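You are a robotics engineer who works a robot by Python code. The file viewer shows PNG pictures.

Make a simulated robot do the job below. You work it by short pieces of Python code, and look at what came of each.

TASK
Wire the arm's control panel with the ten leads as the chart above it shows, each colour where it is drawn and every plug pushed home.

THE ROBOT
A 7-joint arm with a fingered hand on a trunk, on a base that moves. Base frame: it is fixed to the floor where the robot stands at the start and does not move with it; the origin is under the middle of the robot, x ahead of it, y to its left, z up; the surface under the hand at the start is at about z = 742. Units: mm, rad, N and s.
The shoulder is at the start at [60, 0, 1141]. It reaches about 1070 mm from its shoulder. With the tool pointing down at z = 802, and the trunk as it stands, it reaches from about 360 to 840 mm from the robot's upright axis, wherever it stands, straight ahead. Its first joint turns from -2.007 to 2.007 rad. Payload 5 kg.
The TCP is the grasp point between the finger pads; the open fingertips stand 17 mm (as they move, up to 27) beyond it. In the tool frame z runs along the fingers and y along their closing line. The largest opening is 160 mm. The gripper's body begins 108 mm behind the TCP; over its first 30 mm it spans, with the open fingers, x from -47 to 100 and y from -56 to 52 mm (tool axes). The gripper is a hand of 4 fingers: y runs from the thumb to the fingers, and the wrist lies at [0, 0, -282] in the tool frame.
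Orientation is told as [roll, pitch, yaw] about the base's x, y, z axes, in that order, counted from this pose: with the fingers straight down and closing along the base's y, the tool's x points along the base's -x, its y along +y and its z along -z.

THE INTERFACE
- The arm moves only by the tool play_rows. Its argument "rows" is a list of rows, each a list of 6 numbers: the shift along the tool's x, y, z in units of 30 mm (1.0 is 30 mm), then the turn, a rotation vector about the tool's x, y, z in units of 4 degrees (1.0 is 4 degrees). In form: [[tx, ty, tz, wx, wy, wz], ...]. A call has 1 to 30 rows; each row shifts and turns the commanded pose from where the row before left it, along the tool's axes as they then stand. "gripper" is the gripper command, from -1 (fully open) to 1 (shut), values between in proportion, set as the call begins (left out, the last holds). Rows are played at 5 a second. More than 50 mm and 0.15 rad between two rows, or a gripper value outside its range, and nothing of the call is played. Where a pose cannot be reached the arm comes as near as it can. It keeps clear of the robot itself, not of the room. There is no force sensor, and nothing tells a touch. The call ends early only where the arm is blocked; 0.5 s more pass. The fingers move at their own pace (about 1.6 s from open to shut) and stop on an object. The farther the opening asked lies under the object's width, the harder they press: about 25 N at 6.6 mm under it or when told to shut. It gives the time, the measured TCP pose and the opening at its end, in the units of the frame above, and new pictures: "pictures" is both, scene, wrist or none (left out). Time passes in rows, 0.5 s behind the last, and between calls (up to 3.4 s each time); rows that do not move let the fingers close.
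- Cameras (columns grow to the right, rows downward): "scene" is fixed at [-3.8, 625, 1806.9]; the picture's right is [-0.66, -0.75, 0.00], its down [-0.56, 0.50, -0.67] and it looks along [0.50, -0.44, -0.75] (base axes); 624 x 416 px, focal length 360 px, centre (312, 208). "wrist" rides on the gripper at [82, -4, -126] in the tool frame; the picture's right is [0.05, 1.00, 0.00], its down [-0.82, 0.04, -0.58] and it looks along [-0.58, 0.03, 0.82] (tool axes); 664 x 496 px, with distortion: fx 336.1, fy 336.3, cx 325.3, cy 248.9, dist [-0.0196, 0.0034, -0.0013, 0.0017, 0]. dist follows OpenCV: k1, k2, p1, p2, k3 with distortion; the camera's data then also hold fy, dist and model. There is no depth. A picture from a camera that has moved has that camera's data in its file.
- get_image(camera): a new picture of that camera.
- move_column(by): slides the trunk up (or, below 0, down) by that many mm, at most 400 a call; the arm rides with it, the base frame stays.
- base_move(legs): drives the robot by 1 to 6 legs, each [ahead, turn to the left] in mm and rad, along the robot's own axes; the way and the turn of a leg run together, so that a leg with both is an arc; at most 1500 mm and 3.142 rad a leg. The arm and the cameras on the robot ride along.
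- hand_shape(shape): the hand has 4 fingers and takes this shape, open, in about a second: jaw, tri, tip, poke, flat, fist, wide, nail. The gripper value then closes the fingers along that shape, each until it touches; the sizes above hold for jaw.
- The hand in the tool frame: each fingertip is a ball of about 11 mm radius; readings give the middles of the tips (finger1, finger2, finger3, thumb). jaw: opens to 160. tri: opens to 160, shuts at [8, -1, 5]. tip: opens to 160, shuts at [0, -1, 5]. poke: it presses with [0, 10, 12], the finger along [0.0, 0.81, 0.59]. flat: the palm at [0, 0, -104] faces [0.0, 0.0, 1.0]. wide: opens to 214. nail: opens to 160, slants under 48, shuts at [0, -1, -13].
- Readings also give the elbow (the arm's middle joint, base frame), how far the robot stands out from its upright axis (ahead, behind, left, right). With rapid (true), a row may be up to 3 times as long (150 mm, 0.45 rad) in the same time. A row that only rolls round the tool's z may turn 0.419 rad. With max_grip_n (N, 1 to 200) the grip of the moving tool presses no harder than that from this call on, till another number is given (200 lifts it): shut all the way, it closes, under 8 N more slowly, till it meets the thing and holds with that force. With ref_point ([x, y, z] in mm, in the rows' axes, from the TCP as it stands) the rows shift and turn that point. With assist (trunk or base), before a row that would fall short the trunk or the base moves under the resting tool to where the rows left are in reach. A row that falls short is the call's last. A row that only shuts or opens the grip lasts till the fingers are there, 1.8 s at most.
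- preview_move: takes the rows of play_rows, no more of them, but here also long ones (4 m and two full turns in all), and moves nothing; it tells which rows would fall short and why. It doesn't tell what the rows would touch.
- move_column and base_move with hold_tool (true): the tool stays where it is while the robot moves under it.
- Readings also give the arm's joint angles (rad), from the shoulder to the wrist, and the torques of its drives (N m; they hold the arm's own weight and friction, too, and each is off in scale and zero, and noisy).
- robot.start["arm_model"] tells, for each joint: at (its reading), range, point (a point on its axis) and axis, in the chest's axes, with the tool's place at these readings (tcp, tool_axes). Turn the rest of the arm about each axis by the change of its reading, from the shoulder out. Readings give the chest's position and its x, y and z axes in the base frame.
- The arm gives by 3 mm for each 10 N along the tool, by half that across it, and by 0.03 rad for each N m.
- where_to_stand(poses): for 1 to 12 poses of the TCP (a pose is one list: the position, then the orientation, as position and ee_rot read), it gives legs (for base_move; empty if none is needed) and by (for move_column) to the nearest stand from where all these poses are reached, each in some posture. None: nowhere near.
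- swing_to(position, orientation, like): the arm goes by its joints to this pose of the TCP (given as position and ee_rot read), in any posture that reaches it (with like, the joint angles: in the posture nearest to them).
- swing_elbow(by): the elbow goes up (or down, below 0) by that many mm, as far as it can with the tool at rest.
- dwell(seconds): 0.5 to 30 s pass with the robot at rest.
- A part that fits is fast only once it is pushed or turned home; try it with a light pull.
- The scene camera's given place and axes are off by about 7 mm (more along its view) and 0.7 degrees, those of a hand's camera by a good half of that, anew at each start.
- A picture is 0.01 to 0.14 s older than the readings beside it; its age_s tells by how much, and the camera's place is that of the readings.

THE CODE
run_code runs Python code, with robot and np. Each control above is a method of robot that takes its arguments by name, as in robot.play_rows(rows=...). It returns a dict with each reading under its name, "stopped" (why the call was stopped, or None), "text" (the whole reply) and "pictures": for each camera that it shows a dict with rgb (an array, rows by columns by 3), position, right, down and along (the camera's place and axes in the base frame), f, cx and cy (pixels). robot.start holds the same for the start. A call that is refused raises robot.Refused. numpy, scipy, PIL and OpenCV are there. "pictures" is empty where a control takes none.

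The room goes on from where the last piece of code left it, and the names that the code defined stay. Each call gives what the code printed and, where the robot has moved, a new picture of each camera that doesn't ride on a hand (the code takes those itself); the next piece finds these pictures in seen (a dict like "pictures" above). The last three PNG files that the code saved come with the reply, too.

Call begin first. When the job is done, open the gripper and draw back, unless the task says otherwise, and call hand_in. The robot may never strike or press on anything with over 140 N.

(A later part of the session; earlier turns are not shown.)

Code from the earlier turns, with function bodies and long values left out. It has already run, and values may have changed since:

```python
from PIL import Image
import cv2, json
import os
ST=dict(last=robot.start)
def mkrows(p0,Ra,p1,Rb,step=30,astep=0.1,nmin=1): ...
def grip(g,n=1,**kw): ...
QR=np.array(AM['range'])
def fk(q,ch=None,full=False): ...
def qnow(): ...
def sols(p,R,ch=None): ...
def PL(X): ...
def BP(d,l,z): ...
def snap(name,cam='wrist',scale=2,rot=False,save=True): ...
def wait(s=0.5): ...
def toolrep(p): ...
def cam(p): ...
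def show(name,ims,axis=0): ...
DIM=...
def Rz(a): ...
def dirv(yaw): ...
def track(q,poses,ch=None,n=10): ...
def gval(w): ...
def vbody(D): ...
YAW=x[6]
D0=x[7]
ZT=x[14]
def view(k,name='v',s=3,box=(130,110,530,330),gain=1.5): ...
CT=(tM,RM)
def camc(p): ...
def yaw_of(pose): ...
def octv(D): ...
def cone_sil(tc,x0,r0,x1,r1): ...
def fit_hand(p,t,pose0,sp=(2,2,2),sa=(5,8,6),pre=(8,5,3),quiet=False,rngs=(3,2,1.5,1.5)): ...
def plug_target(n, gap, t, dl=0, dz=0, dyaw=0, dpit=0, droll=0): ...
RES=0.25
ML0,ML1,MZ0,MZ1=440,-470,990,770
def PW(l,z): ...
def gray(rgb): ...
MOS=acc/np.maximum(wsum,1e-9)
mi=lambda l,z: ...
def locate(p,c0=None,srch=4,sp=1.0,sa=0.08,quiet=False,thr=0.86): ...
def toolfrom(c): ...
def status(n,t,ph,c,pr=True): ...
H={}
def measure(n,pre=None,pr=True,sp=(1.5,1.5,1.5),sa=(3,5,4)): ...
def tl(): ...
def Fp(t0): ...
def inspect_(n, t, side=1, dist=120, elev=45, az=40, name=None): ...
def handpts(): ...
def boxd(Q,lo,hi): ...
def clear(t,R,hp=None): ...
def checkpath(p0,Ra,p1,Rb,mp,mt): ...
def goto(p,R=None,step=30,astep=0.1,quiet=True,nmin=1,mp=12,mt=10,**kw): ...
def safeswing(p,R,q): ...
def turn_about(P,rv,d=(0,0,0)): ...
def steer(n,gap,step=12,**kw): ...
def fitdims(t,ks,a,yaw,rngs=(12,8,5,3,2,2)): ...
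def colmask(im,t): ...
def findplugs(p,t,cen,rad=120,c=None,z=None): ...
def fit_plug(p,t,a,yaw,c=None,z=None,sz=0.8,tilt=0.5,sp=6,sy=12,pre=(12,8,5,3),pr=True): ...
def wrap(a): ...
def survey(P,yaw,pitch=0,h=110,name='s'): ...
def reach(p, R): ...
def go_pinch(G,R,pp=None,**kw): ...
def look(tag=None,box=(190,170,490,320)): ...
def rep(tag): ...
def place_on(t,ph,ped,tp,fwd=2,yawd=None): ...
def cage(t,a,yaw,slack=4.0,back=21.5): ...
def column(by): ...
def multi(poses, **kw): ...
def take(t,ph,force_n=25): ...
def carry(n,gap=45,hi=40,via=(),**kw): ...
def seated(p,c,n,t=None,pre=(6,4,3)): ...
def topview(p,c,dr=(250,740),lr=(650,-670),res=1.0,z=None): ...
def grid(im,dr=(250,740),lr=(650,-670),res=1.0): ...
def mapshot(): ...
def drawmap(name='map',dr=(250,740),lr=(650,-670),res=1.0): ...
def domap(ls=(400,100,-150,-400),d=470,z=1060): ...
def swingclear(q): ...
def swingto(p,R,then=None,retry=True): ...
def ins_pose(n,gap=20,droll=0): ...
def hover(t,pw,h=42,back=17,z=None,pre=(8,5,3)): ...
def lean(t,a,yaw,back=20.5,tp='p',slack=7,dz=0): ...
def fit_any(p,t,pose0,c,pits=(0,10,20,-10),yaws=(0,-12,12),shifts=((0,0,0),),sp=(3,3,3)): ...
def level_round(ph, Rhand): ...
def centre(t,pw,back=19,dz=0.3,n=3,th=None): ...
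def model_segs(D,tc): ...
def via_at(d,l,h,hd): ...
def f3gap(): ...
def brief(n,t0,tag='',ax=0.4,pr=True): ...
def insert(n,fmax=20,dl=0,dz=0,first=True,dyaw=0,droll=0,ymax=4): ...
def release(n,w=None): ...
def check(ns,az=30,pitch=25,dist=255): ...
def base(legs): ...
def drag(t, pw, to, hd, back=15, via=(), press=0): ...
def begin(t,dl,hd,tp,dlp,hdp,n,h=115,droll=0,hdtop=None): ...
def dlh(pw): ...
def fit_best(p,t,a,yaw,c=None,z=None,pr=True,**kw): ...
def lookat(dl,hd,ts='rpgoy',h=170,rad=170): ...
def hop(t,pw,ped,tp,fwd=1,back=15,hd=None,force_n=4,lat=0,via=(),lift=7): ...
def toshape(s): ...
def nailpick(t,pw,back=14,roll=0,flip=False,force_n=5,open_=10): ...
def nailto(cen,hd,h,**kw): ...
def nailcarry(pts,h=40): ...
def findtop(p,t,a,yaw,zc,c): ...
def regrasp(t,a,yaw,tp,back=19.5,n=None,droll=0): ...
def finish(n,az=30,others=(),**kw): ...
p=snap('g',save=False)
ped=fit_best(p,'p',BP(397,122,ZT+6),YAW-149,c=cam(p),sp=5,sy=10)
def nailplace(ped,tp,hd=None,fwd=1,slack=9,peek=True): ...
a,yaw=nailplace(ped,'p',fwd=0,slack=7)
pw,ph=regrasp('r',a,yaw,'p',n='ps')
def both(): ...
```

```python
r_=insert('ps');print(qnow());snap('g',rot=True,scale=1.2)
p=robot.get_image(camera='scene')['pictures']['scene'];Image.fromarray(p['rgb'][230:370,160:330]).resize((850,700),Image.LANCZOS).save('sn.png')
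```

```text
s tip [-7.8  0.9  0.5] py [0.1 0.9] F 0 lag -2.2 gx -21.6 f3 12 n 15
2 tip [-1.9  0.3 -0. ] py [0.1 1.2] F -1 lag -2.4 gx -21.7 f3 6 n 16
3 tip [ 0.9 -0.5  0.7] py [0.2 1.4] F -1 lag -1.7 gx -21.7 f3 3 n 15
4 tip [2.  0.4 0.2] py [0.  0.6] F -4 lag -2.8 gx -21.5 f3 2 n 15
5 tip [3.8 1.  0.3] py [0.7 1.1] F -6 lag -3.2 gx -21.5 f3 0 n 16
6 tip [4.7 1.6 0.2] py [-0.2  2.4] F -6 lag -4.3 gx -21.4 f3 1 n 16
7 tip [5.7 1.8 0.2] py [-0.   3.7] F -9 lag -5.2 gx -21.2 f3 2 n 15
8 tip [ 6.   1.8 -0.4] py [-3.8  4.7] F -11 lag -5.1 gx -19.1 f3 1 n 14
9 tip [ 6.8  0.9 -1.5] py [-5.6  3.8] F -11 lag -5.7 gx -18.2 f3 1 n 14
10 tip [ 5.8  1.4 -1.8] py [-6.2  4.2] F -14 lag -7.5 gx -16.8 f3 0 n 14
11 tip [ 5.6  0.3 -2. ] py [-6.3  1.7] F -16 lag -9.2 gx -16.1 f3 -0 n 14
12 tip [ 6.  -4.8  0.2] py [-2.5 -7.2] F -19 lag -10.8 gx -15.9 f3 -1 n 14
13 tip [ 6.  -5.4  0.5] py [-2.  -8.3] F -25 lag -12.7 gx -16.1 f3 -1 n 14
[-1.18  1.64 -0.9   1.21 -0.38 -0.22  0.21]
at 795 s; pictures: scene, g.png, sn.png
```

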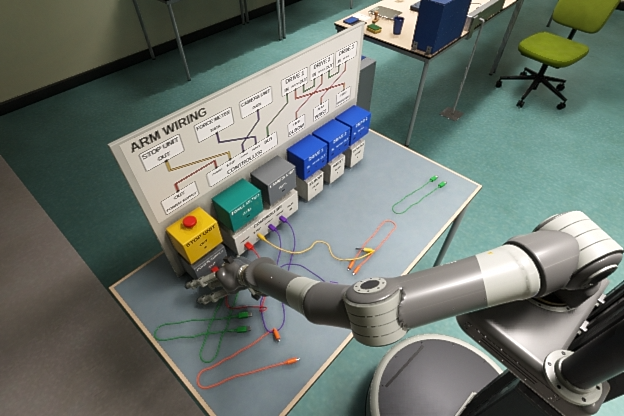

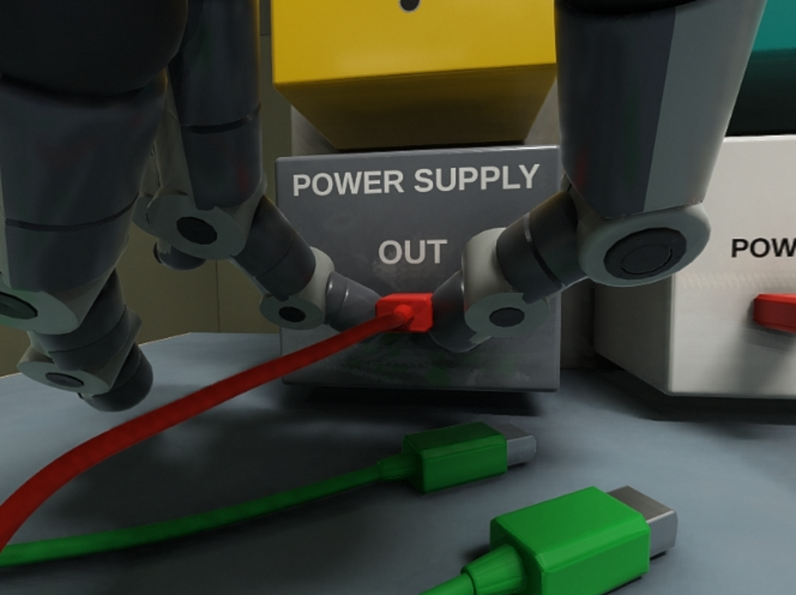

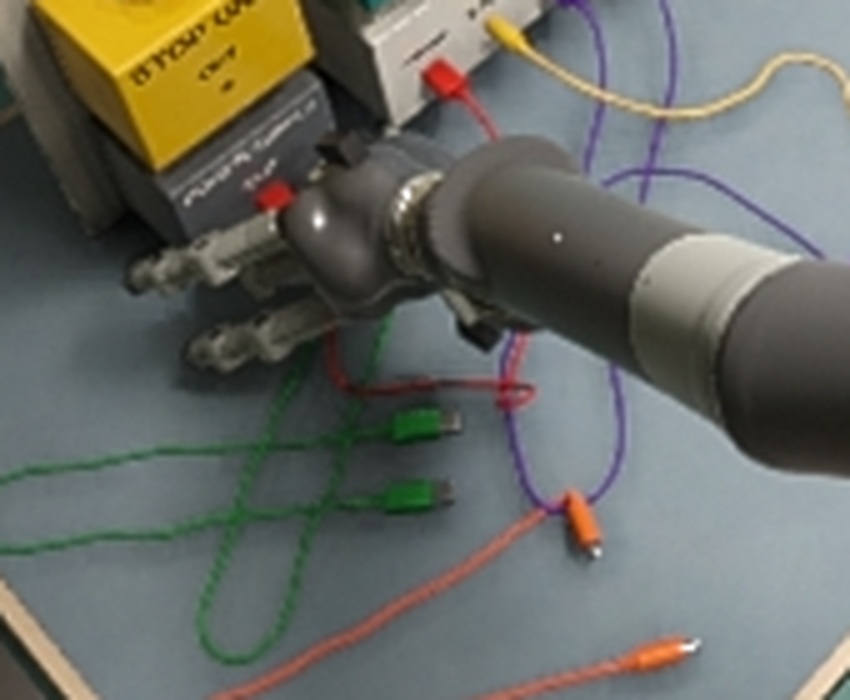

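```python
release('ps');check(['ps'],az=-30)
```

```text
ps seated d [-0.5 -0.3  0.1 -0.5 -1.1  0.8] sd 0.3 37 32
at 803 s; pictures: scene, v.png
```

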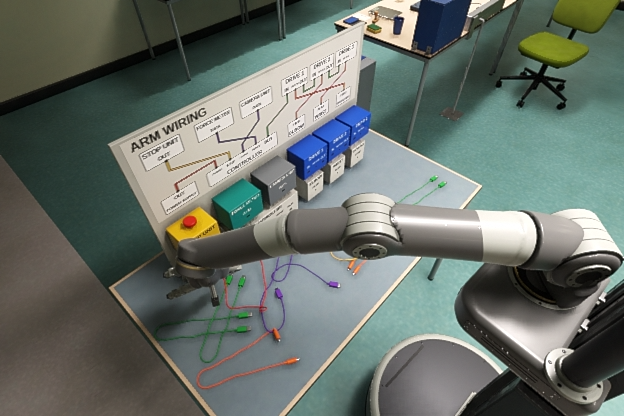

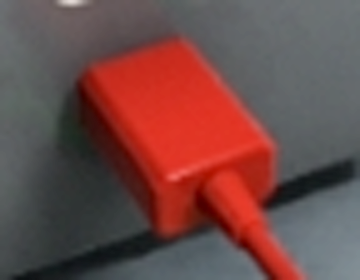

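```python
goto(ST['cmd'][0]+BP(-60,-60,40));domap(ls=(430,200,-50),d=450,z=960)
```

```text
swung [-0.78  1.    0.07  1.21 -0.37  1.4  -1.64] cost 1.6
at 819 s; pictures: scene, map.png
```

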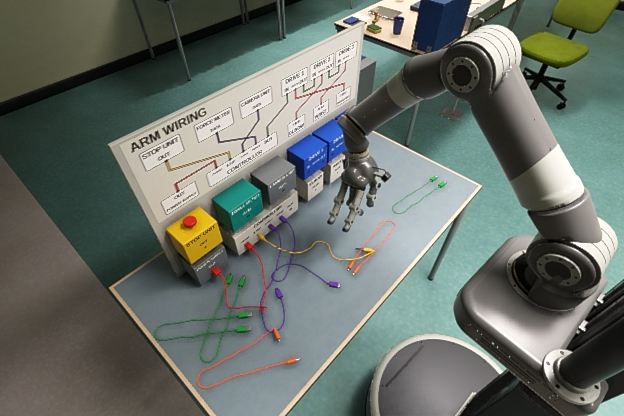

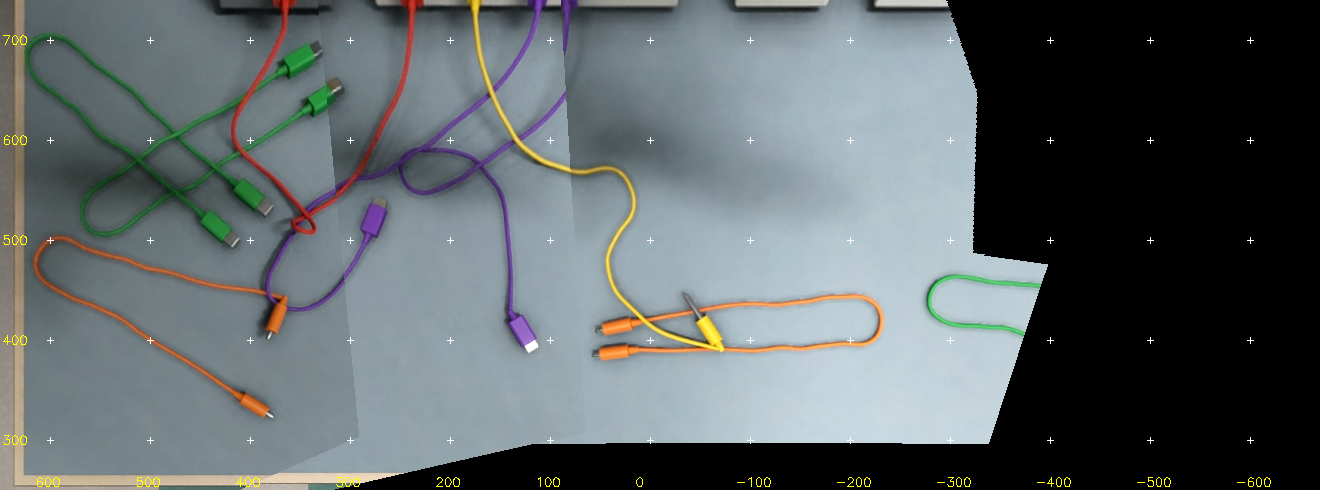

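```python
O=lookat((335,395),-125,'o',h=120,rad=60)
pw=min(O['o'],key=lambda q:np.linalg.norm(PL(q[0])[:2]-[326,385]))
nailpick('o',pw,back=15,roll=0)
nailcarry([((345,290),-115),((430,190),-135)],h=55);print(qnow())
p=snap('g',save=False);show('v2',[np.hstack(ST['ims']),np.hstack([view('g',None,1,(30,40,630,380),1.2)[:300],np.zeros((300,600,3),np.uint8)])])
```

```text
plug o [328.5 385.9   5.3] hd -121.6 n 25 18
plug o [330.6 387.5   6.4] hd -121.7 n 42 40
nail h [13.5 10.3 13.2] F -1 opening 7.4
[-0.87  1.07 -0.48  1.83  0.84  0.59  0.23]
at 839 s; pictures: scene, s.png, v2.png
```

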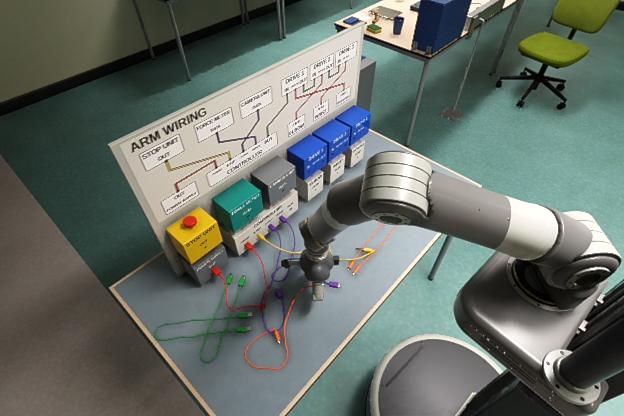

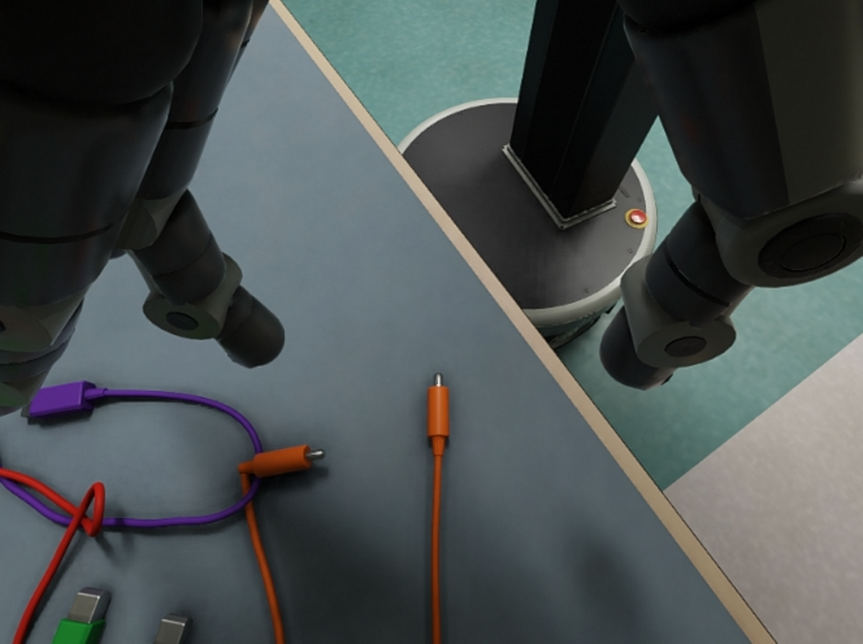

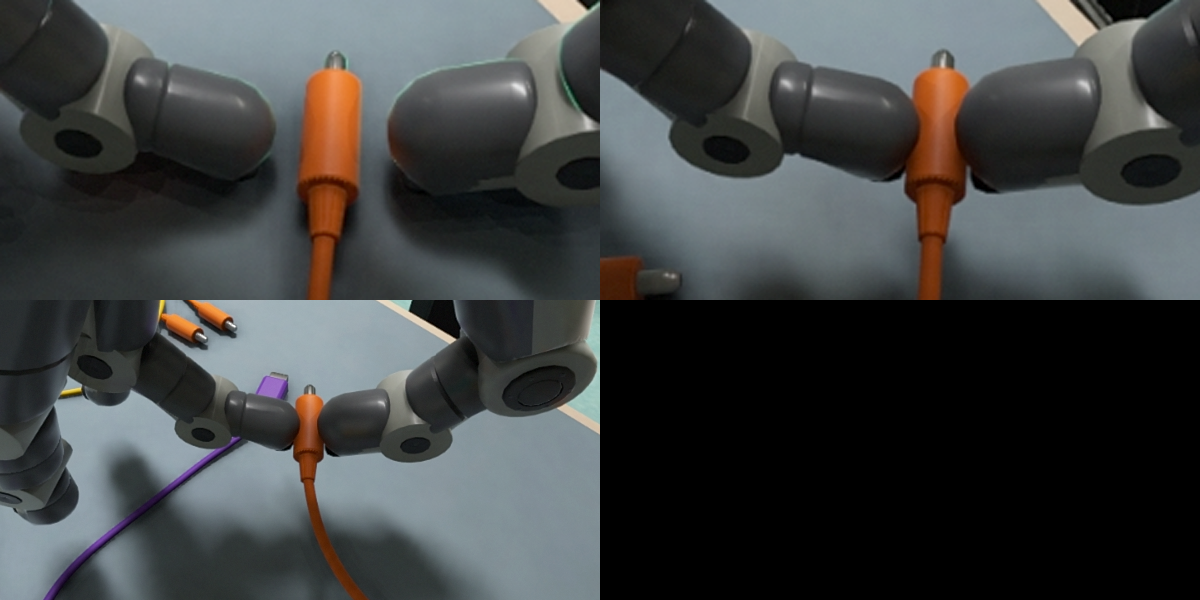

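```python
PED=(BP(398,122,ZT+6),Rz(YAW-149))
a,yaw=nailplace(PED,'p',hd=-138,fwd=1,slack=5)
pw,ph=regrasp('o',a,yaw,'p',n='elbow',back=19)
```

```text
plug p [398.5 123.4   7.7] hd -148.6 n 46 39
roll 0 low 6.9
top [410.8 116.3  19.9] hd -99.4 pitch 0.2 37 36
swung [-0.59  1.08  0.2   1.62  2.69 -1.47 -1.33] cost 9.2
tips [[-19.8, 22.7, 1.7], [-18.6, -24.2, -0.7]] 27 25
at 862 s; pictures: scene, pl.png, v.png
```

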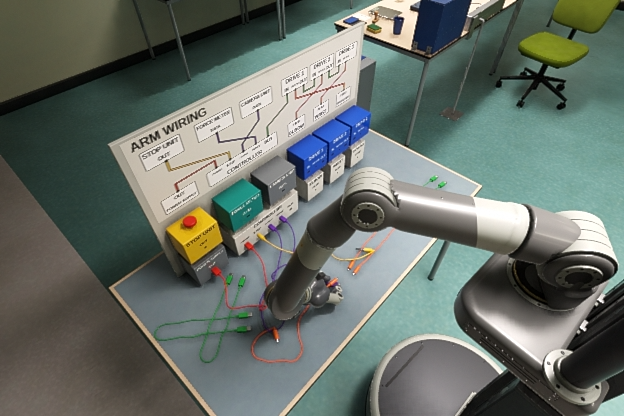

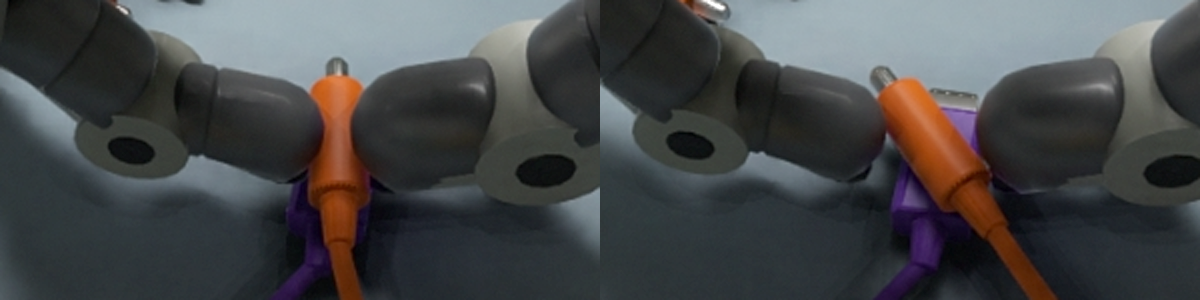

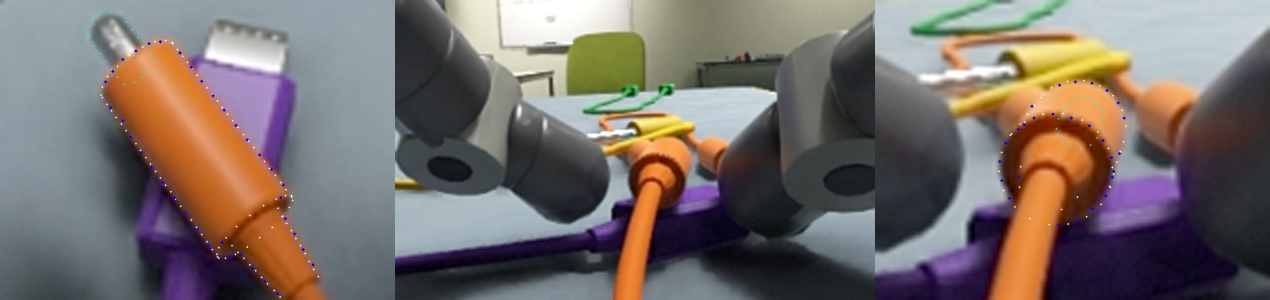

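```python
take('o',ph);o1=ST['ov']
def route(way,step=22,astep=0.07):
    rows=[];pa,Ra=ST['cmd']
    for pb,Rb in way: rows+=mkrows(pa,Ra,pb,Rb,140,0.35);pa,Ra=pb,Rb
    tx=robot.preview_move(rows=rows)['text'].split('\n')[0]
    if 'every row' not in tx: raise Exception(tx)
    for pb,Rb in way: goto(pb,Rb,step=step,astep=astep)
route([via_at(410,140,150,-90),via_at(450,300,350,-30),via_at(470,340,660,-10)]);wait(2);print(qnow())
p=snap('g',save=False);H['ph']=fit_hand(p,'o',H['ph']);show('v',[o1,ST['ov']],1)
```

```text
opening 10.6
hand d [ 1.9  1.9 -2.3 -0.  -6.8  1.5] sd [1.3 0.1 0.2 0.1 0.3 0.3] n 23 14 mad 0.19 tips [[-21.9, 13.8, 4.3], [-22.0, -17.3, 2.8], [-2.1, 91.1, 31.6]]
[ 0.09  0.14  1.13  1.63  2.74 -1.32 -3.01]
hand d [ 1.   0.1  0.7 -0.   0.1 -0.4] sd [0.9 0.1 0.3 0.1 0.3 0.3] n 24 18 mad 0.12 tips [[-22.9, 13.7, 3.6], [-23.0, -16.7, 0.8], [-3.6, 90.0, 30.6]]
at 877 s; pictures: scene, v.png
```

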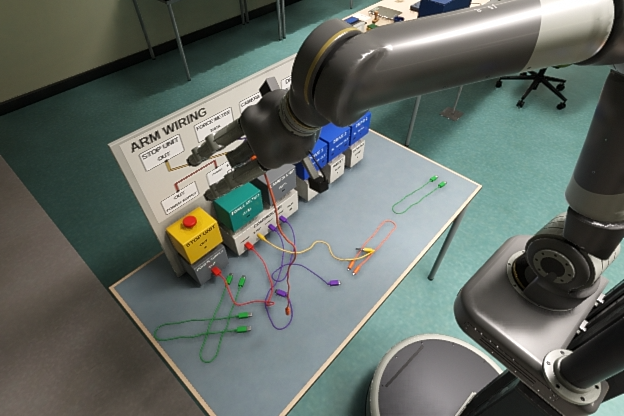

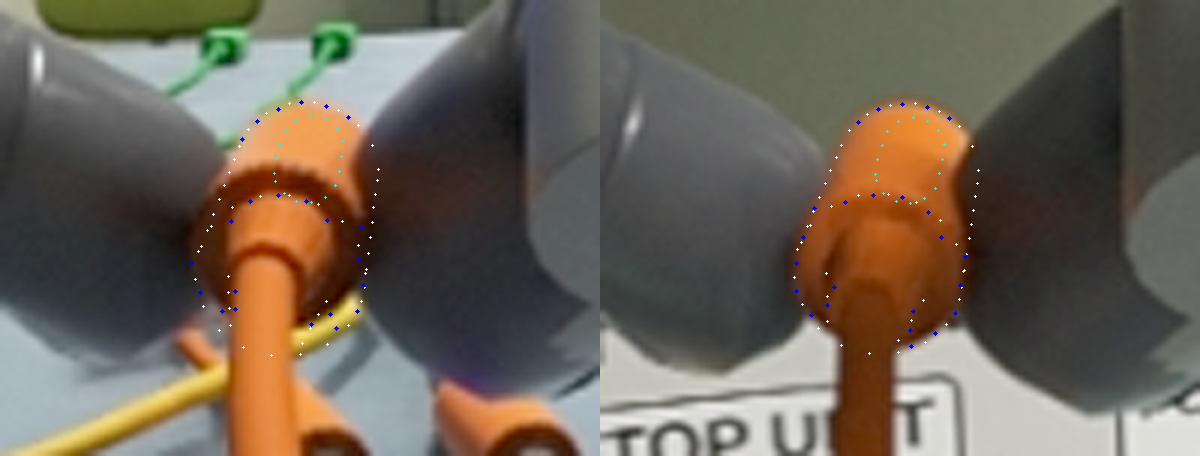

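```python
import inspect
p=snap('g',save=False);ph=fit_any(p,'o',H['ph'],CT,pits=(0,-7,7,14));print(ph, H['ph'])
both()
snap('sc',cam='scene');print(ST['last']['opening'],qnow(),ST['last']['chest position'])
```

```text
any [ -15.5    3.  -720. ] rpy [ 172.6   39.9 -177.1] 24 19 tips [[-23.1, 13.7, 3.6], [-23.1, -16.7, 0.9]]
(array([-15.69,   1.42,  21.09]), array([[-0.77,  0.03, -0.64],
       [-0.04,  0.99,  0.1 ],
       [ 0.64,  0.1 , -0.76]])) (array([-15.62,   1.43,  21.  ]), array([[-0.77,  0.03, -0.64],
       [-0.04,  0.99,  0.1 ],
       [ 0.64,  0.1 , -0.76]]))
9.8 [ 0.09  0.14  1.13  1.63  2.74 -1.32 -3.01] [-100.8, 0.5, 1249.4]
at 878 s; pictures: v.png, sc.png
```

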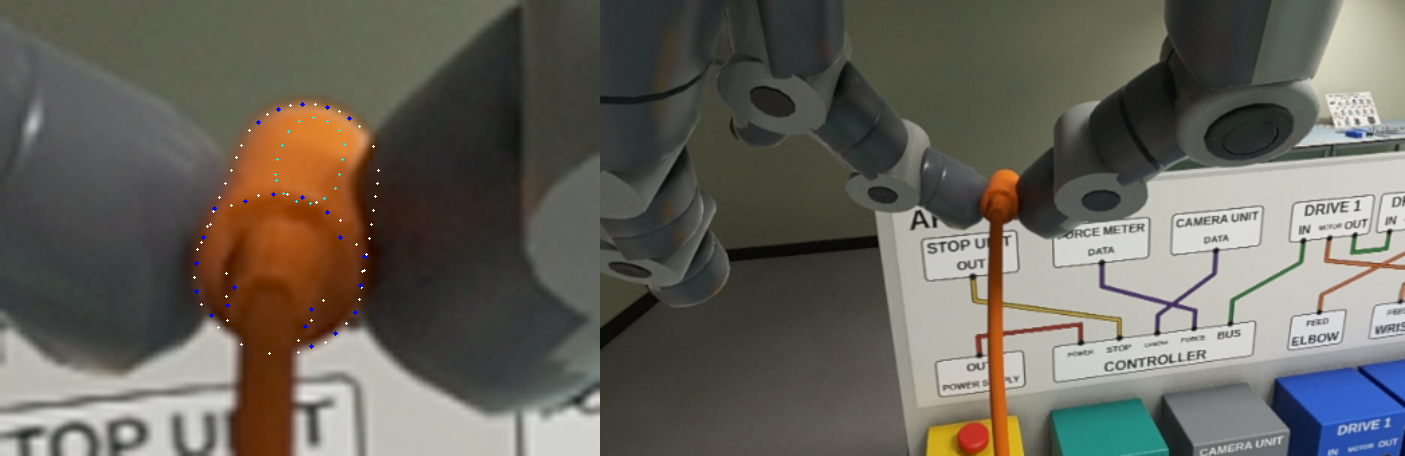

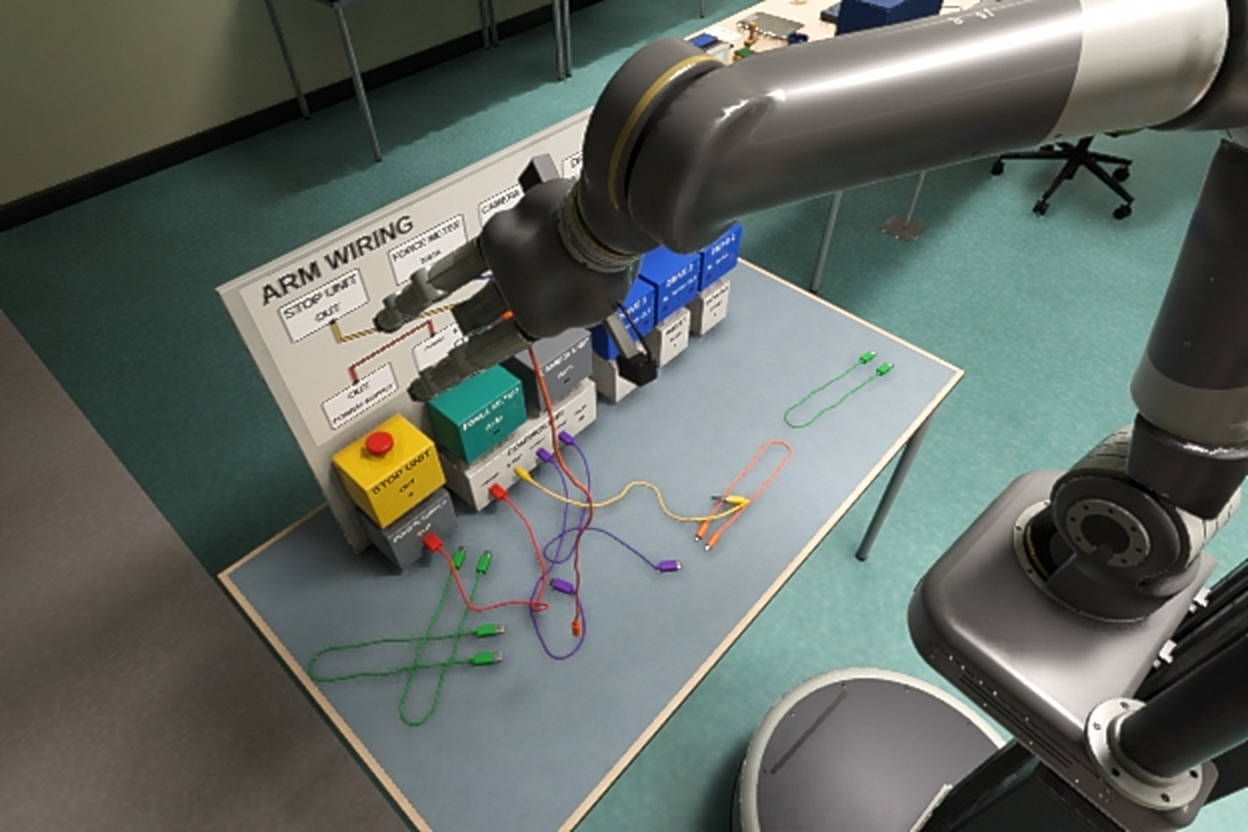

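```python
H['ph']=ph
print(QR.round(2).tolist())
def pv(way,st=None):
    rows=[];pa,Ra=ST['cmd']
    for pb,Rb in way: rows+=mkrows(pa,Ra,pb,Rb,140,0.35);pa,Ra=pb,Rb
    return robot.preview_move(rows=rows)['text'][:600]
way=[via_at(520,100,660,-10),via_at(560,-300,640,0),via_at(560,-500,600,0),via_at(560,-480,540,0),via_at(560,-380,400,0),via_at(560,-250,230,0),via_at(580,-130,120,0)]
print(pv(way))
tr=track(qnow(),way);print(tr and (tr[0],tr[1],np.array(tr[2])))
print(ST['last']['text'])
```

```text
[[-1.95, 1.95], [-0.31, 2.71], [-2.57, 2.57], [0.03, 2.57], [-2.86, 2.86], [-2.86, 2.86], [-3.0, 3.0]]
would fall short: row 4, 5, 6, 7, 8, 9, 10, 11, 12, 13, 14 (row 4: joint 3, 7 at its end (1 is at the shoulder); short by 24.0 mm and 0.017 rad; another posture of the arm reaches the last pose; with assist the robot looks for a place from which the rows are in reach)
fingertips at the last pose, as now bent (base frame): [[531.0, 14.0, 854.0], [566.0, -61.0, 865.0], [577.0, 17.0, 892.0], [569.0, -91.0, 863.0]]
None
clock: 876.3
position: [409.8, 383.8, 1408.6]
ee_rot: [0.121, -0.689, -0.124]
opening: 9.8
shape: tip
fingertips: [[30.4, 94.5, 3.7], [0.1, 16.3, 4.9], [-29.6, 94.0, 4.2], [0.9, -14.2, 4.0]]
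joint angles: [0.087, 0.138, 1.133, 1.628, 2.744, -1.319, -3.014]
joint torques: [-1.38, -12.12, 2.85, -11.08, -1.1, 0.22, 0.18]
elbow: [32.4, 29.7, 1629.6]
trunk travel left (down, up): [-858.0, 132.0]
robot x, y, heading: [-97.4, -1.2, 0.009]
stands out: [558.0, 302.0, 494.0, 345.0]
chest position: [-100.8, 0.5, 1249.4]
chest axes: [[1.0, 0.0028, 0.0], [-0.0028, 1.0, -0.0002], [0.0, 0.0002, 1.0]]
at 878 s; pictures: scene
```

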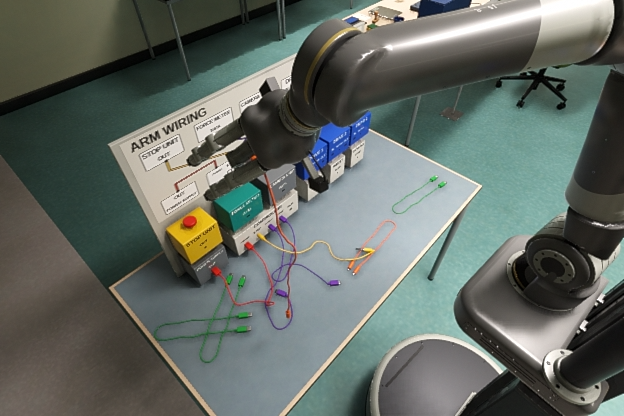

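```python
for w in [via_at(500,250,670,-10),via_at(520,100,670,-10),via_at(560,-300,660,0),via_at(560,-500,620,0),via_at(580,-130,120,0)]:
    print(PL(w[0]).round());
    for q in sols(*w): print('   ',q)
w=via_at(560,-300,660,0)
for q in sols(*w):
    P=[fk(qnow()+(q-qnow())*s) for s in np.linspace(0,1,7)]
    print(q,[(PL(a).round().tolist()) for a,b in P]);tr=track(q,way[2:]+[ins_pose('elbow',-10)]);print(tr and (tr[0],tr[1],tr[2][-1]))
```

```text
[ 474.  251. 1417.]
    [-0.74 -0.05  0.    1.73 -0.82  1.09 -0.85]
[ 494.  101. 1417.]
    [-0.38 -0.18 -0.01  1.86 -0.52  0.92 -1.24]
[ 535. -303. 1407.]
    [ 0.65  0.22  0.05  1.44  0.24  1.23 -2.8 ]
    [ 0.56  0.22 -0.06  1.44 -2.18 -1.25  1.01]
[ 535. -503. 1367.]
    [ 0.77  0.68 -0.15  0.85 -1.93 -1.58  0.99]
[ 555. -133.  867.]
    [ 0.22  0.9  -0.07  2.04 -0.56 -0.66 -0.98]
    [0.3  0.9  0.02 2.04 2.29 0.62 1.75]
[ 0.65  0.22  0.05  1.44  0.24  1.23 -2.8 ] [[446.0, 342.0, 1408.0], [600.0, 257.0, 1483.0], [693.0, 154.0, 1555.0], [731.0, 53.0, 1587.0], [723.0, -52.0, 1559.0], [662.0, -175.0, 1487.0], [535.0, -303.0, 1407.0]]
None
[ 0.56  0.22 -0.06  1.44 -2.18 -1.25  1.01] [[446.0, 342.0, 1408.0], [609.0, 141.0, 1580.0], [630.0, 32.0, 1768.0], [612.0, 41.0, 1849.0], [631.0, 55.0, 1767.0], [642.0, -57.0, 1575.0], [535.0, -303.0, 1407.0]]
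(np.float64(0.52364000439424), np.float64(0.40412432609855103), array([ 0.34,  1.26,  0.17,  1.51, -0.6 , -0.51, -1.16]))
at 878 s; pictures: none, as the robot has not moved
```

```python
for name,way in dict(
 a=[via_at(560,150,660,-30),via_at(580,-100,650,-50),via_at(560,-350,640,-65),via_at(560,-500,600,-65),via_at(560,-480,540,-55),via_at(560,-380,400,-40),via_at(560,-250,230,-20),via_at(580,-130,120,0)],
 b=[via_at(600,300,650,-20),via_at(620,0,640,-30),via_at(590,-300,630,-40),via_at(560,-480,600,-40),via_at(560,-480,540,-40),via_at(560,-380,400,-30),via_at(560,-250,230,-20),via_at(580,-130,120,0)],
 c=[via_at(500,300,650,-50),via_at(540,0,640,-80),via_at(560,-300,630,-100),via_at(560,-480,600,-100),via_at(560,-480,540,-90),via_at(560,-380,400,-60),via_at(560,-250,230,-30),via_at(580,-130,120,0)]).items():
    print(name,pv(way).split('\n')[0]);tr=track(qnow(),way);print(tr and (tr[0],tr[1],np.array(tr[2])))
```

```text
a would fall short: row 10, 11, 12, 13, 14, 15 (row 10: the arm would meet the robot's body; short by 19.0 mm and 0.035 rad; another posture of the arm reaches the last pose; with assist the robot looks for a place from which the rows are in reach)
None
b would fall short: row 9, 10, 11, 12, 13, 14, 15, 16 (row 9: joint 3, 7 at its end (1 is at the shoulder); short by 79.0 mm and 0.0 rad; another posture of the arm reaches the last pose; with assist the robot looks for a place from which the rows are in reach)
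None
c every row is in reach
None
at 878 s; pictures: scene
```

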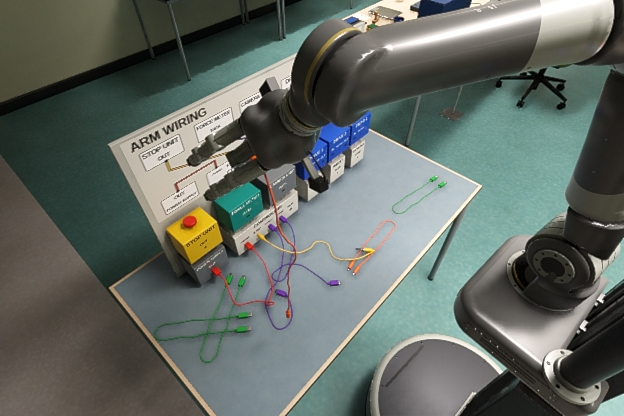

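```python
for w in [via_at(500,300,650,-50),via_at(540,0,640,-80),via_at(560,-300,630,-100),via_at(560,-480,620,-100)]:
    goto(*w,step=22,astep=0.07);print(qnow(),PL(ST['last']['elbow']).round(),ST['last']['opening'])
wait(2);snap('sc',cam='scene');snap('g',rot=True,scale=1)
```

```text
[-0.43  0.49  0.8   1.23  2.82 -2.11 -2.1 ] [ 144.   98. 1579.] 9.4
[ 0.11  0.39  0.79  1.38  2.86 -2.03 -2.08] [ 135.   -4. 1596.] 9.4
[ 0.44  0.57  0.66  1.11  2.74 -1.96 -2.29] [ 174.  -97. 1558.] 9.4
[ 0.66  0.77  0.77  0.85  2.52 -1.85 -2.61] [ 191. -173. 1509.] 9.4
at 895 s; pictures: scene, sc.png, g.png
```

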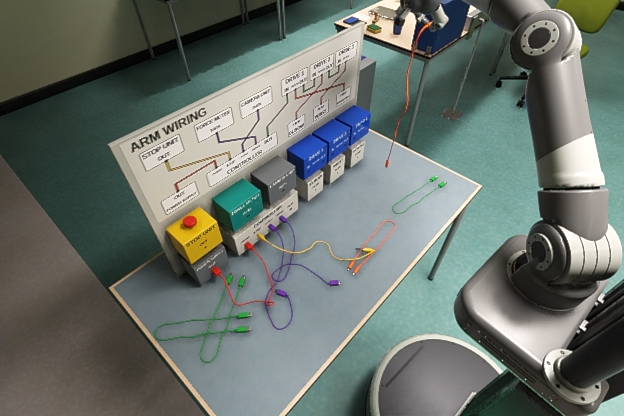

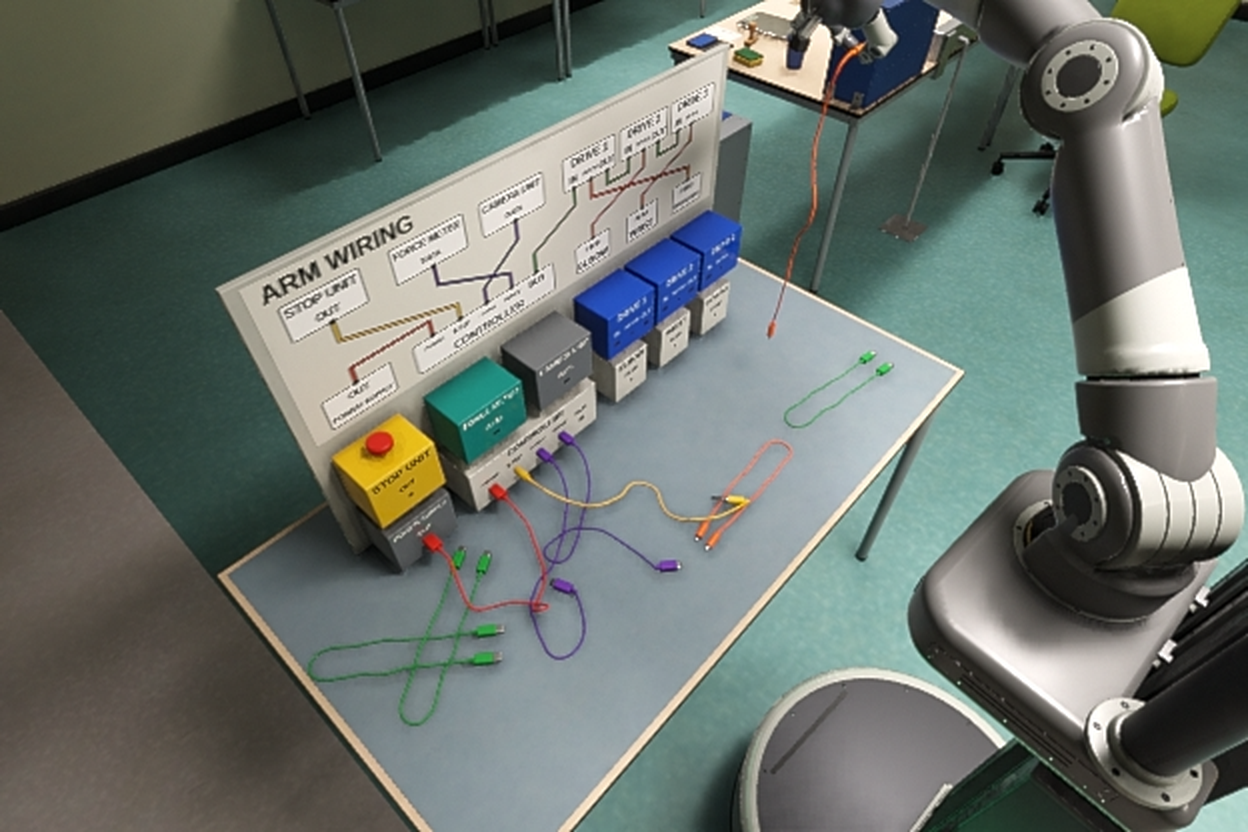

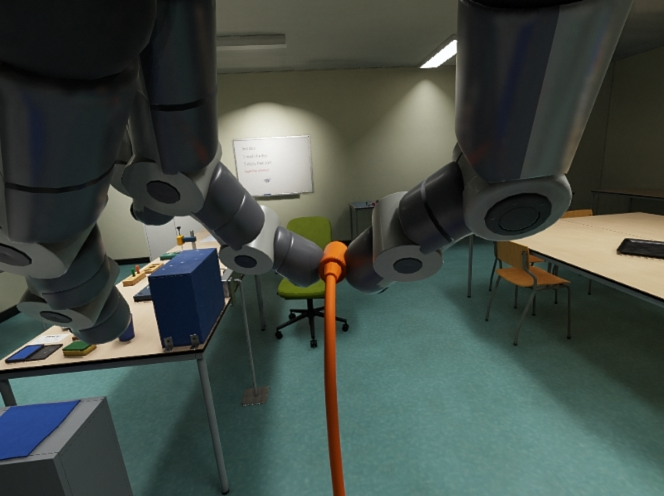

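```python
way=[via_at(545,-540,600,-100),via_at(545,-520,540,-90),via_at(540,-400,400,-60),via_at(540,-260,240,-30),via_at(570,-130,125,0)]
tx=pv(way).split('\n')[0];print(tx)
if 'every' in tx:
    for w in way:
        goto(*w,step=22,astep=0.07);print(qnow(),PL(ST['last']['elbow']).round(),ST['last']['opening'])
    snap('g',rot=True,scale=1)
```

```text
every row is in reach
[ 0.73  0.82  0.77  0.81  2.47 -1.76 -2.71] [ 185. -199. 1493.] 9.4
[ 0.89  0.72  0.83  1.21  2.35 -1.45 -2.77] [ 135. -206. 1525.] 9.9
[ 1.13  0.59  0.94  1.88  1.86 -0.8  -2.84] [  68. -205. 1554.] 9.9
[ 1.18  0.88  0.96  2.17  1.   -0.67 -2.57] [  82. -285. 1476.] 9.9
[ 0.98  1.13  0.77  2.07  0.39 -0.45 -2.59] [ 154. -302. 1389.] 9.9
at 906 s; pictures: scene, g.png
```

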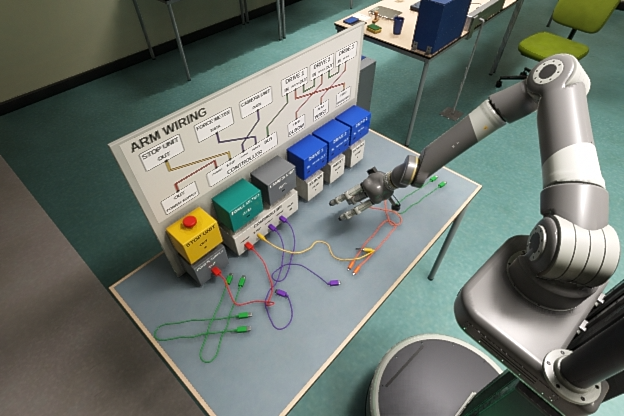

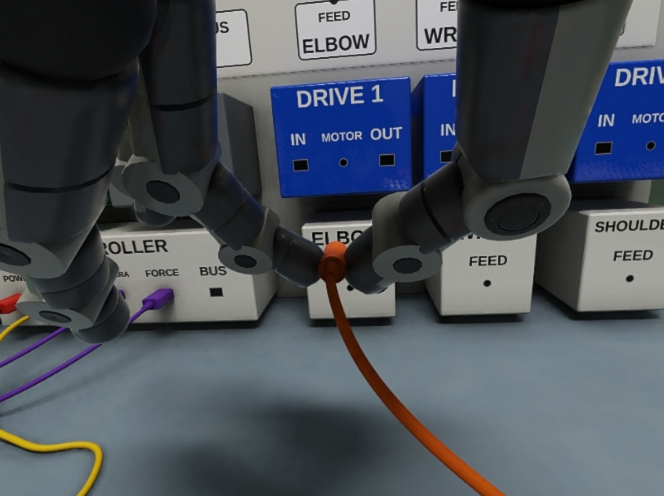

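```python
p=snap('g',save=False);H['ph']=fit_any(p,'o',H['ph'],CT,pits=(0,-5,5),yaws=(0,))
carry('elbow',gap=35,hi=50);both();print(f3gap())
```

```text
any [ -13.8    2.9 -723.1] rpy [ 173.6   39.9 -178.7] 26 20 tips [[-19.5, 14.3, 2.4], [-20.1, -15.3, 0.2]]
q [ 0.7   1.33  0.64  1.64  0.38 -0.31 -2.57]
hand d [-0.8  0.1  0.4 -0.   0.9 -0.4] sd [0.8 0.1 0.3 0.1 0.4 0.7] n 24 18 mad 0.17 tips [[-18.8, 14.2, 2.0], [-19.0, -14.5, 0.1], [3.0, 90.5, 28.8]]
nloc 19 tip rel socket (in,left,up) [-35.44   0.29   1.3 ] roll,pitch,yaw [ 0.  -0.7 -0.3]
31.65250420390771
at 910 s; pictures: scene, v.png
```

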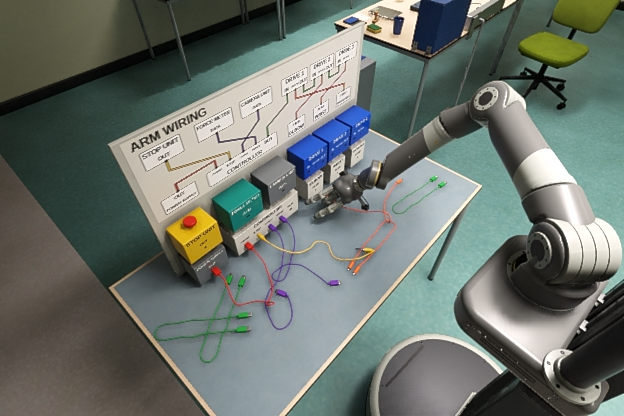

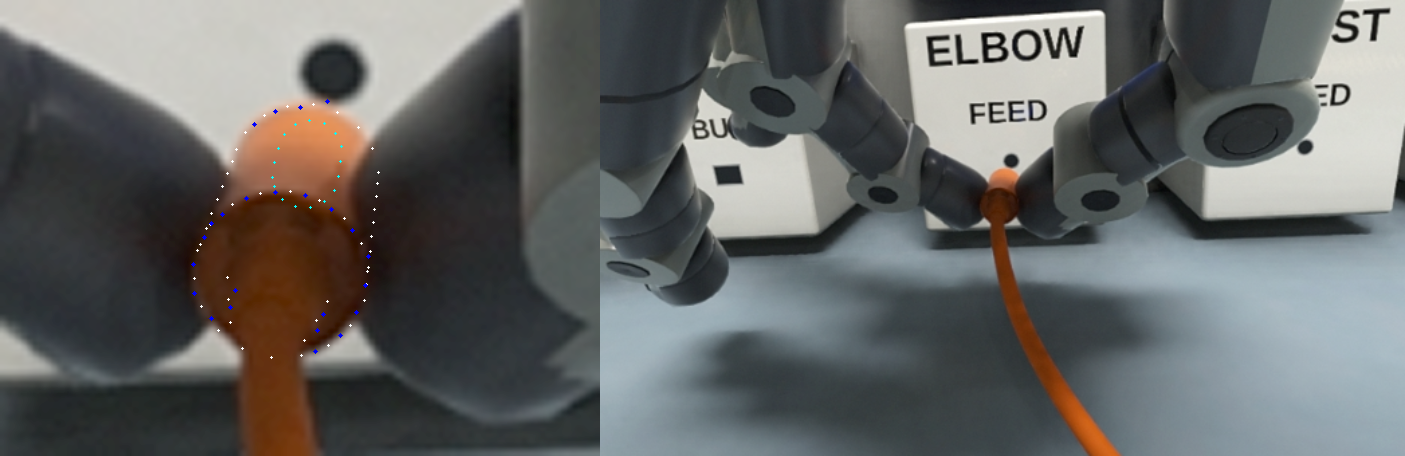

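```python
print(MOS.shape,ML0,ML1,MZ0,MZ1,RES)
im=np.clip(MOS,0,255).astype(np.uint8) if MOS.max()>2 else (np.clip(MOS,0,1)*255).astype(np.uint8)
if im.ndim==2: im=np.stack([im]*3,-1)
from PIL import ImageDraw
I=Image.fromarray(im);s=1500/I.width;I=I.resize((1500,int(I.height*s)));d=ImageDraw.Draw(I)
for l in range(-450,451,50):
    u,v=np.array(mi(l,MZ0))[:2]*s;u2,v2=np.array(mi(l,MZ1))[:2]*s;d.line([u,v,u2,v2],fill=(255,0,0));d.text((u+2,2),str(l),fill=(255,255,0))
for z in range(750,1000,50):
    u,v=np.array(mi(ML0,z))[:2]*s;u2,v2=np.array(mi(ML1,z))[:2]*s;d.line([u,v,u2,v2],fill=(255,0,0));d.text((2,v+2),str(z),fill=(255,255,0))
I.save('mos.png')
```

```text
(880, 3640) 440 -470 990 770 0.25
at 910 s; pictures: mos.png
```

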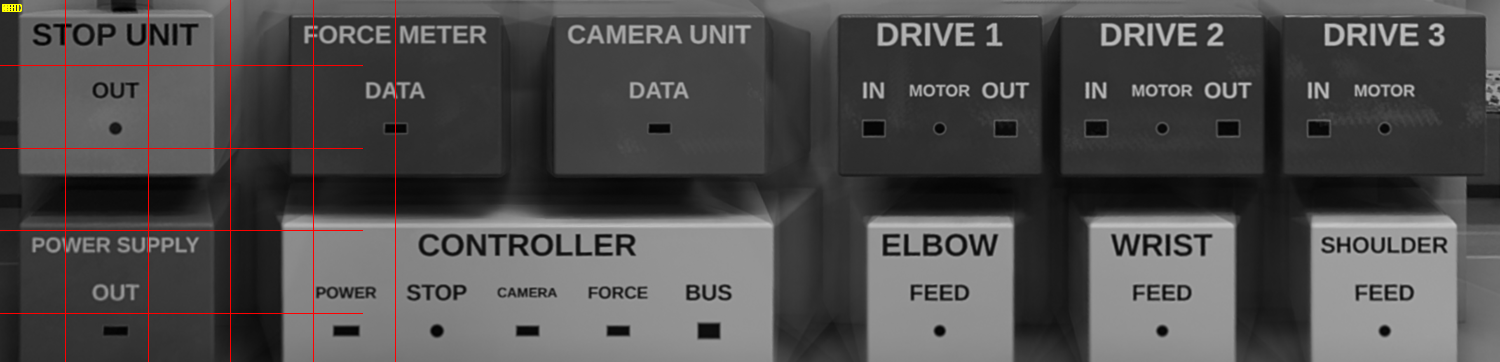

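```python
FACES=[(310,428,884,983),(135,264,884,982),(-25,104.5,884,982),(-192,-68,884,982),(-327,-203,884,982),(-462,-338,884,982),(310,428,741,857),(-29.6,269.5,741,857),(-174.6,-86,741,857),(-309,-221,741,857),(-444,-355,741,857)]
def f3gap():
    t,R=toolfrom(H['c']);out=60
    for k in(0,2):
        d,l,z=PL(t+R@np.array(ST['last']['fingertips'][k]))
        s=min(np.hypot(max(a-l,0,l-b),max(c-z,0,z-e)) for a,b,c,e in FACES)
        if s<14: out=min(out,D0-d-10*np.sqrt(1-min(1,max(0,s-3)/11)**2))
    return out
steer('elbow',30,droll=15);measure('elbow',sp=(1,1.5,1.5));t,R=toolfrom(H['c']);print(PL(t+R@np.array(ST['last']['fingertips'][2])),f3gap(),qnow());both()
```

```text
hand d [-0.9 -0.1  0.4  0.  -0.7 -1.3] sd [0.7 0.1 0.2 0.1 0.3 0.4] n 25 17 mad 0.28 tips [[-18.2, 14.4, 1.6], [-17.8, -14.4, -0.4], [2.2, 91.2, 28.2]]
nloc 15 tip rel socket (in,left,up) [-30.51  -1.02   0.24] roll,pitch,yaw [14.8  0.2 -1.4]
[686.32 -48.25 839.35] 60 [ 0.86  1.46  0.77  1.52  0.23 -0.03 -2.62]
at 911 s; pictures: scene, v.png
```

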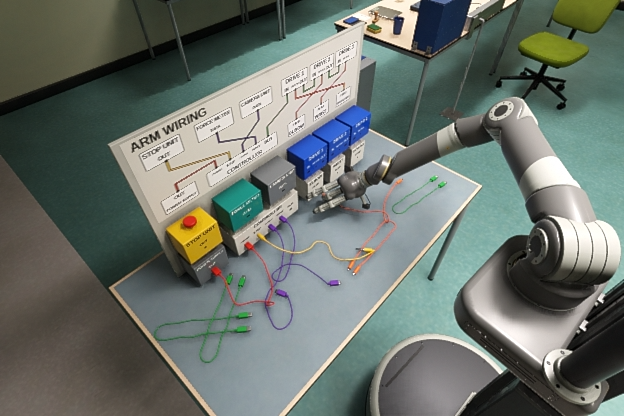

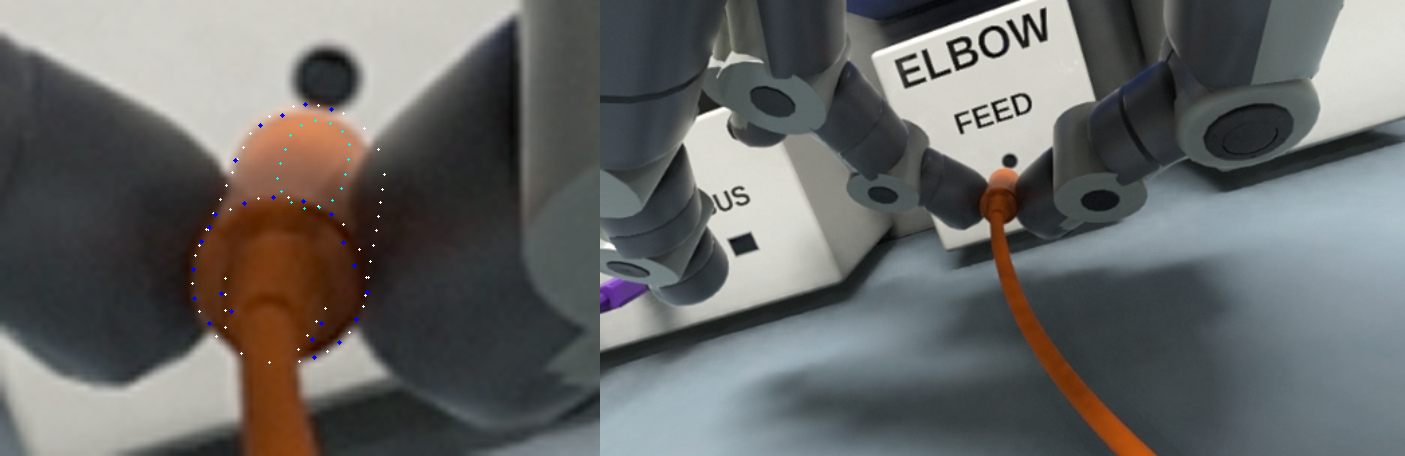

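```python
r_=insert('elbow',droll=15,ymax=0);print(r_,qnow());both()
```

```text
s tip [-10.7  -0.5  -1.1] py [0.2 0.2] F 0 lag -0.4 gx -17.9 f3 57 n 16
4 tip [-0.5 -0.5  0.2] py [ 0.4 -0.1] F 0 lag -0.2 gx -17.9 f3 47 n 15
5 tip [ 1.3 -0.1  0.2] py [ 0.7 -0.2] F -2 lag -0.5 gx -17.9 f3 45 n 14
6 tip [2.7 0.1 0.1] py [-0.1  0.3] F -4 lag -1.2 gx -18.2 f3 43 n 13
7 tip [4.3 0.1 0. ] py [-0.1 -0.1] F -7 lag -1.7 gx -18.0 f3 42 n 13
8 tip [ 5.  -0.3  0. ] py [ 0. -1.] F -8 lag -2.8 gx -17.6 f3 41 n 13
9 tip [ 7.9 -0.   0.1] py [-0.6 -0.3] F -8 lag -2.2 gx -17.6 f3 38 n 12
10 tip [ 9.7 -0.3  0.2] py [-0.4 -0.5] F -7 lag -2.5 gx -17.6 f3 36 n 12
11 tip [10.1 -0.1  0.1] py [-0.2 -0.4] F -13 lag -4.4 gx -17.7 f3 36 n 12
12 tip [10.8 -0.2  0.1] py [ 0.2 -1. ] F -16 lag -6.3 gx -18.0 f3 35 n 12
13 tip [11.2 -0.1  0.1] py [ 0.4 -1. ] F -23 lag -8.1 gx -18.0 f3 35 n 12
11.191601943465294 [ 0.75  1.49  0.74  1.34  0.2   0.1  -2.6 ]
at 921 s; pictures: scene, v.png
```

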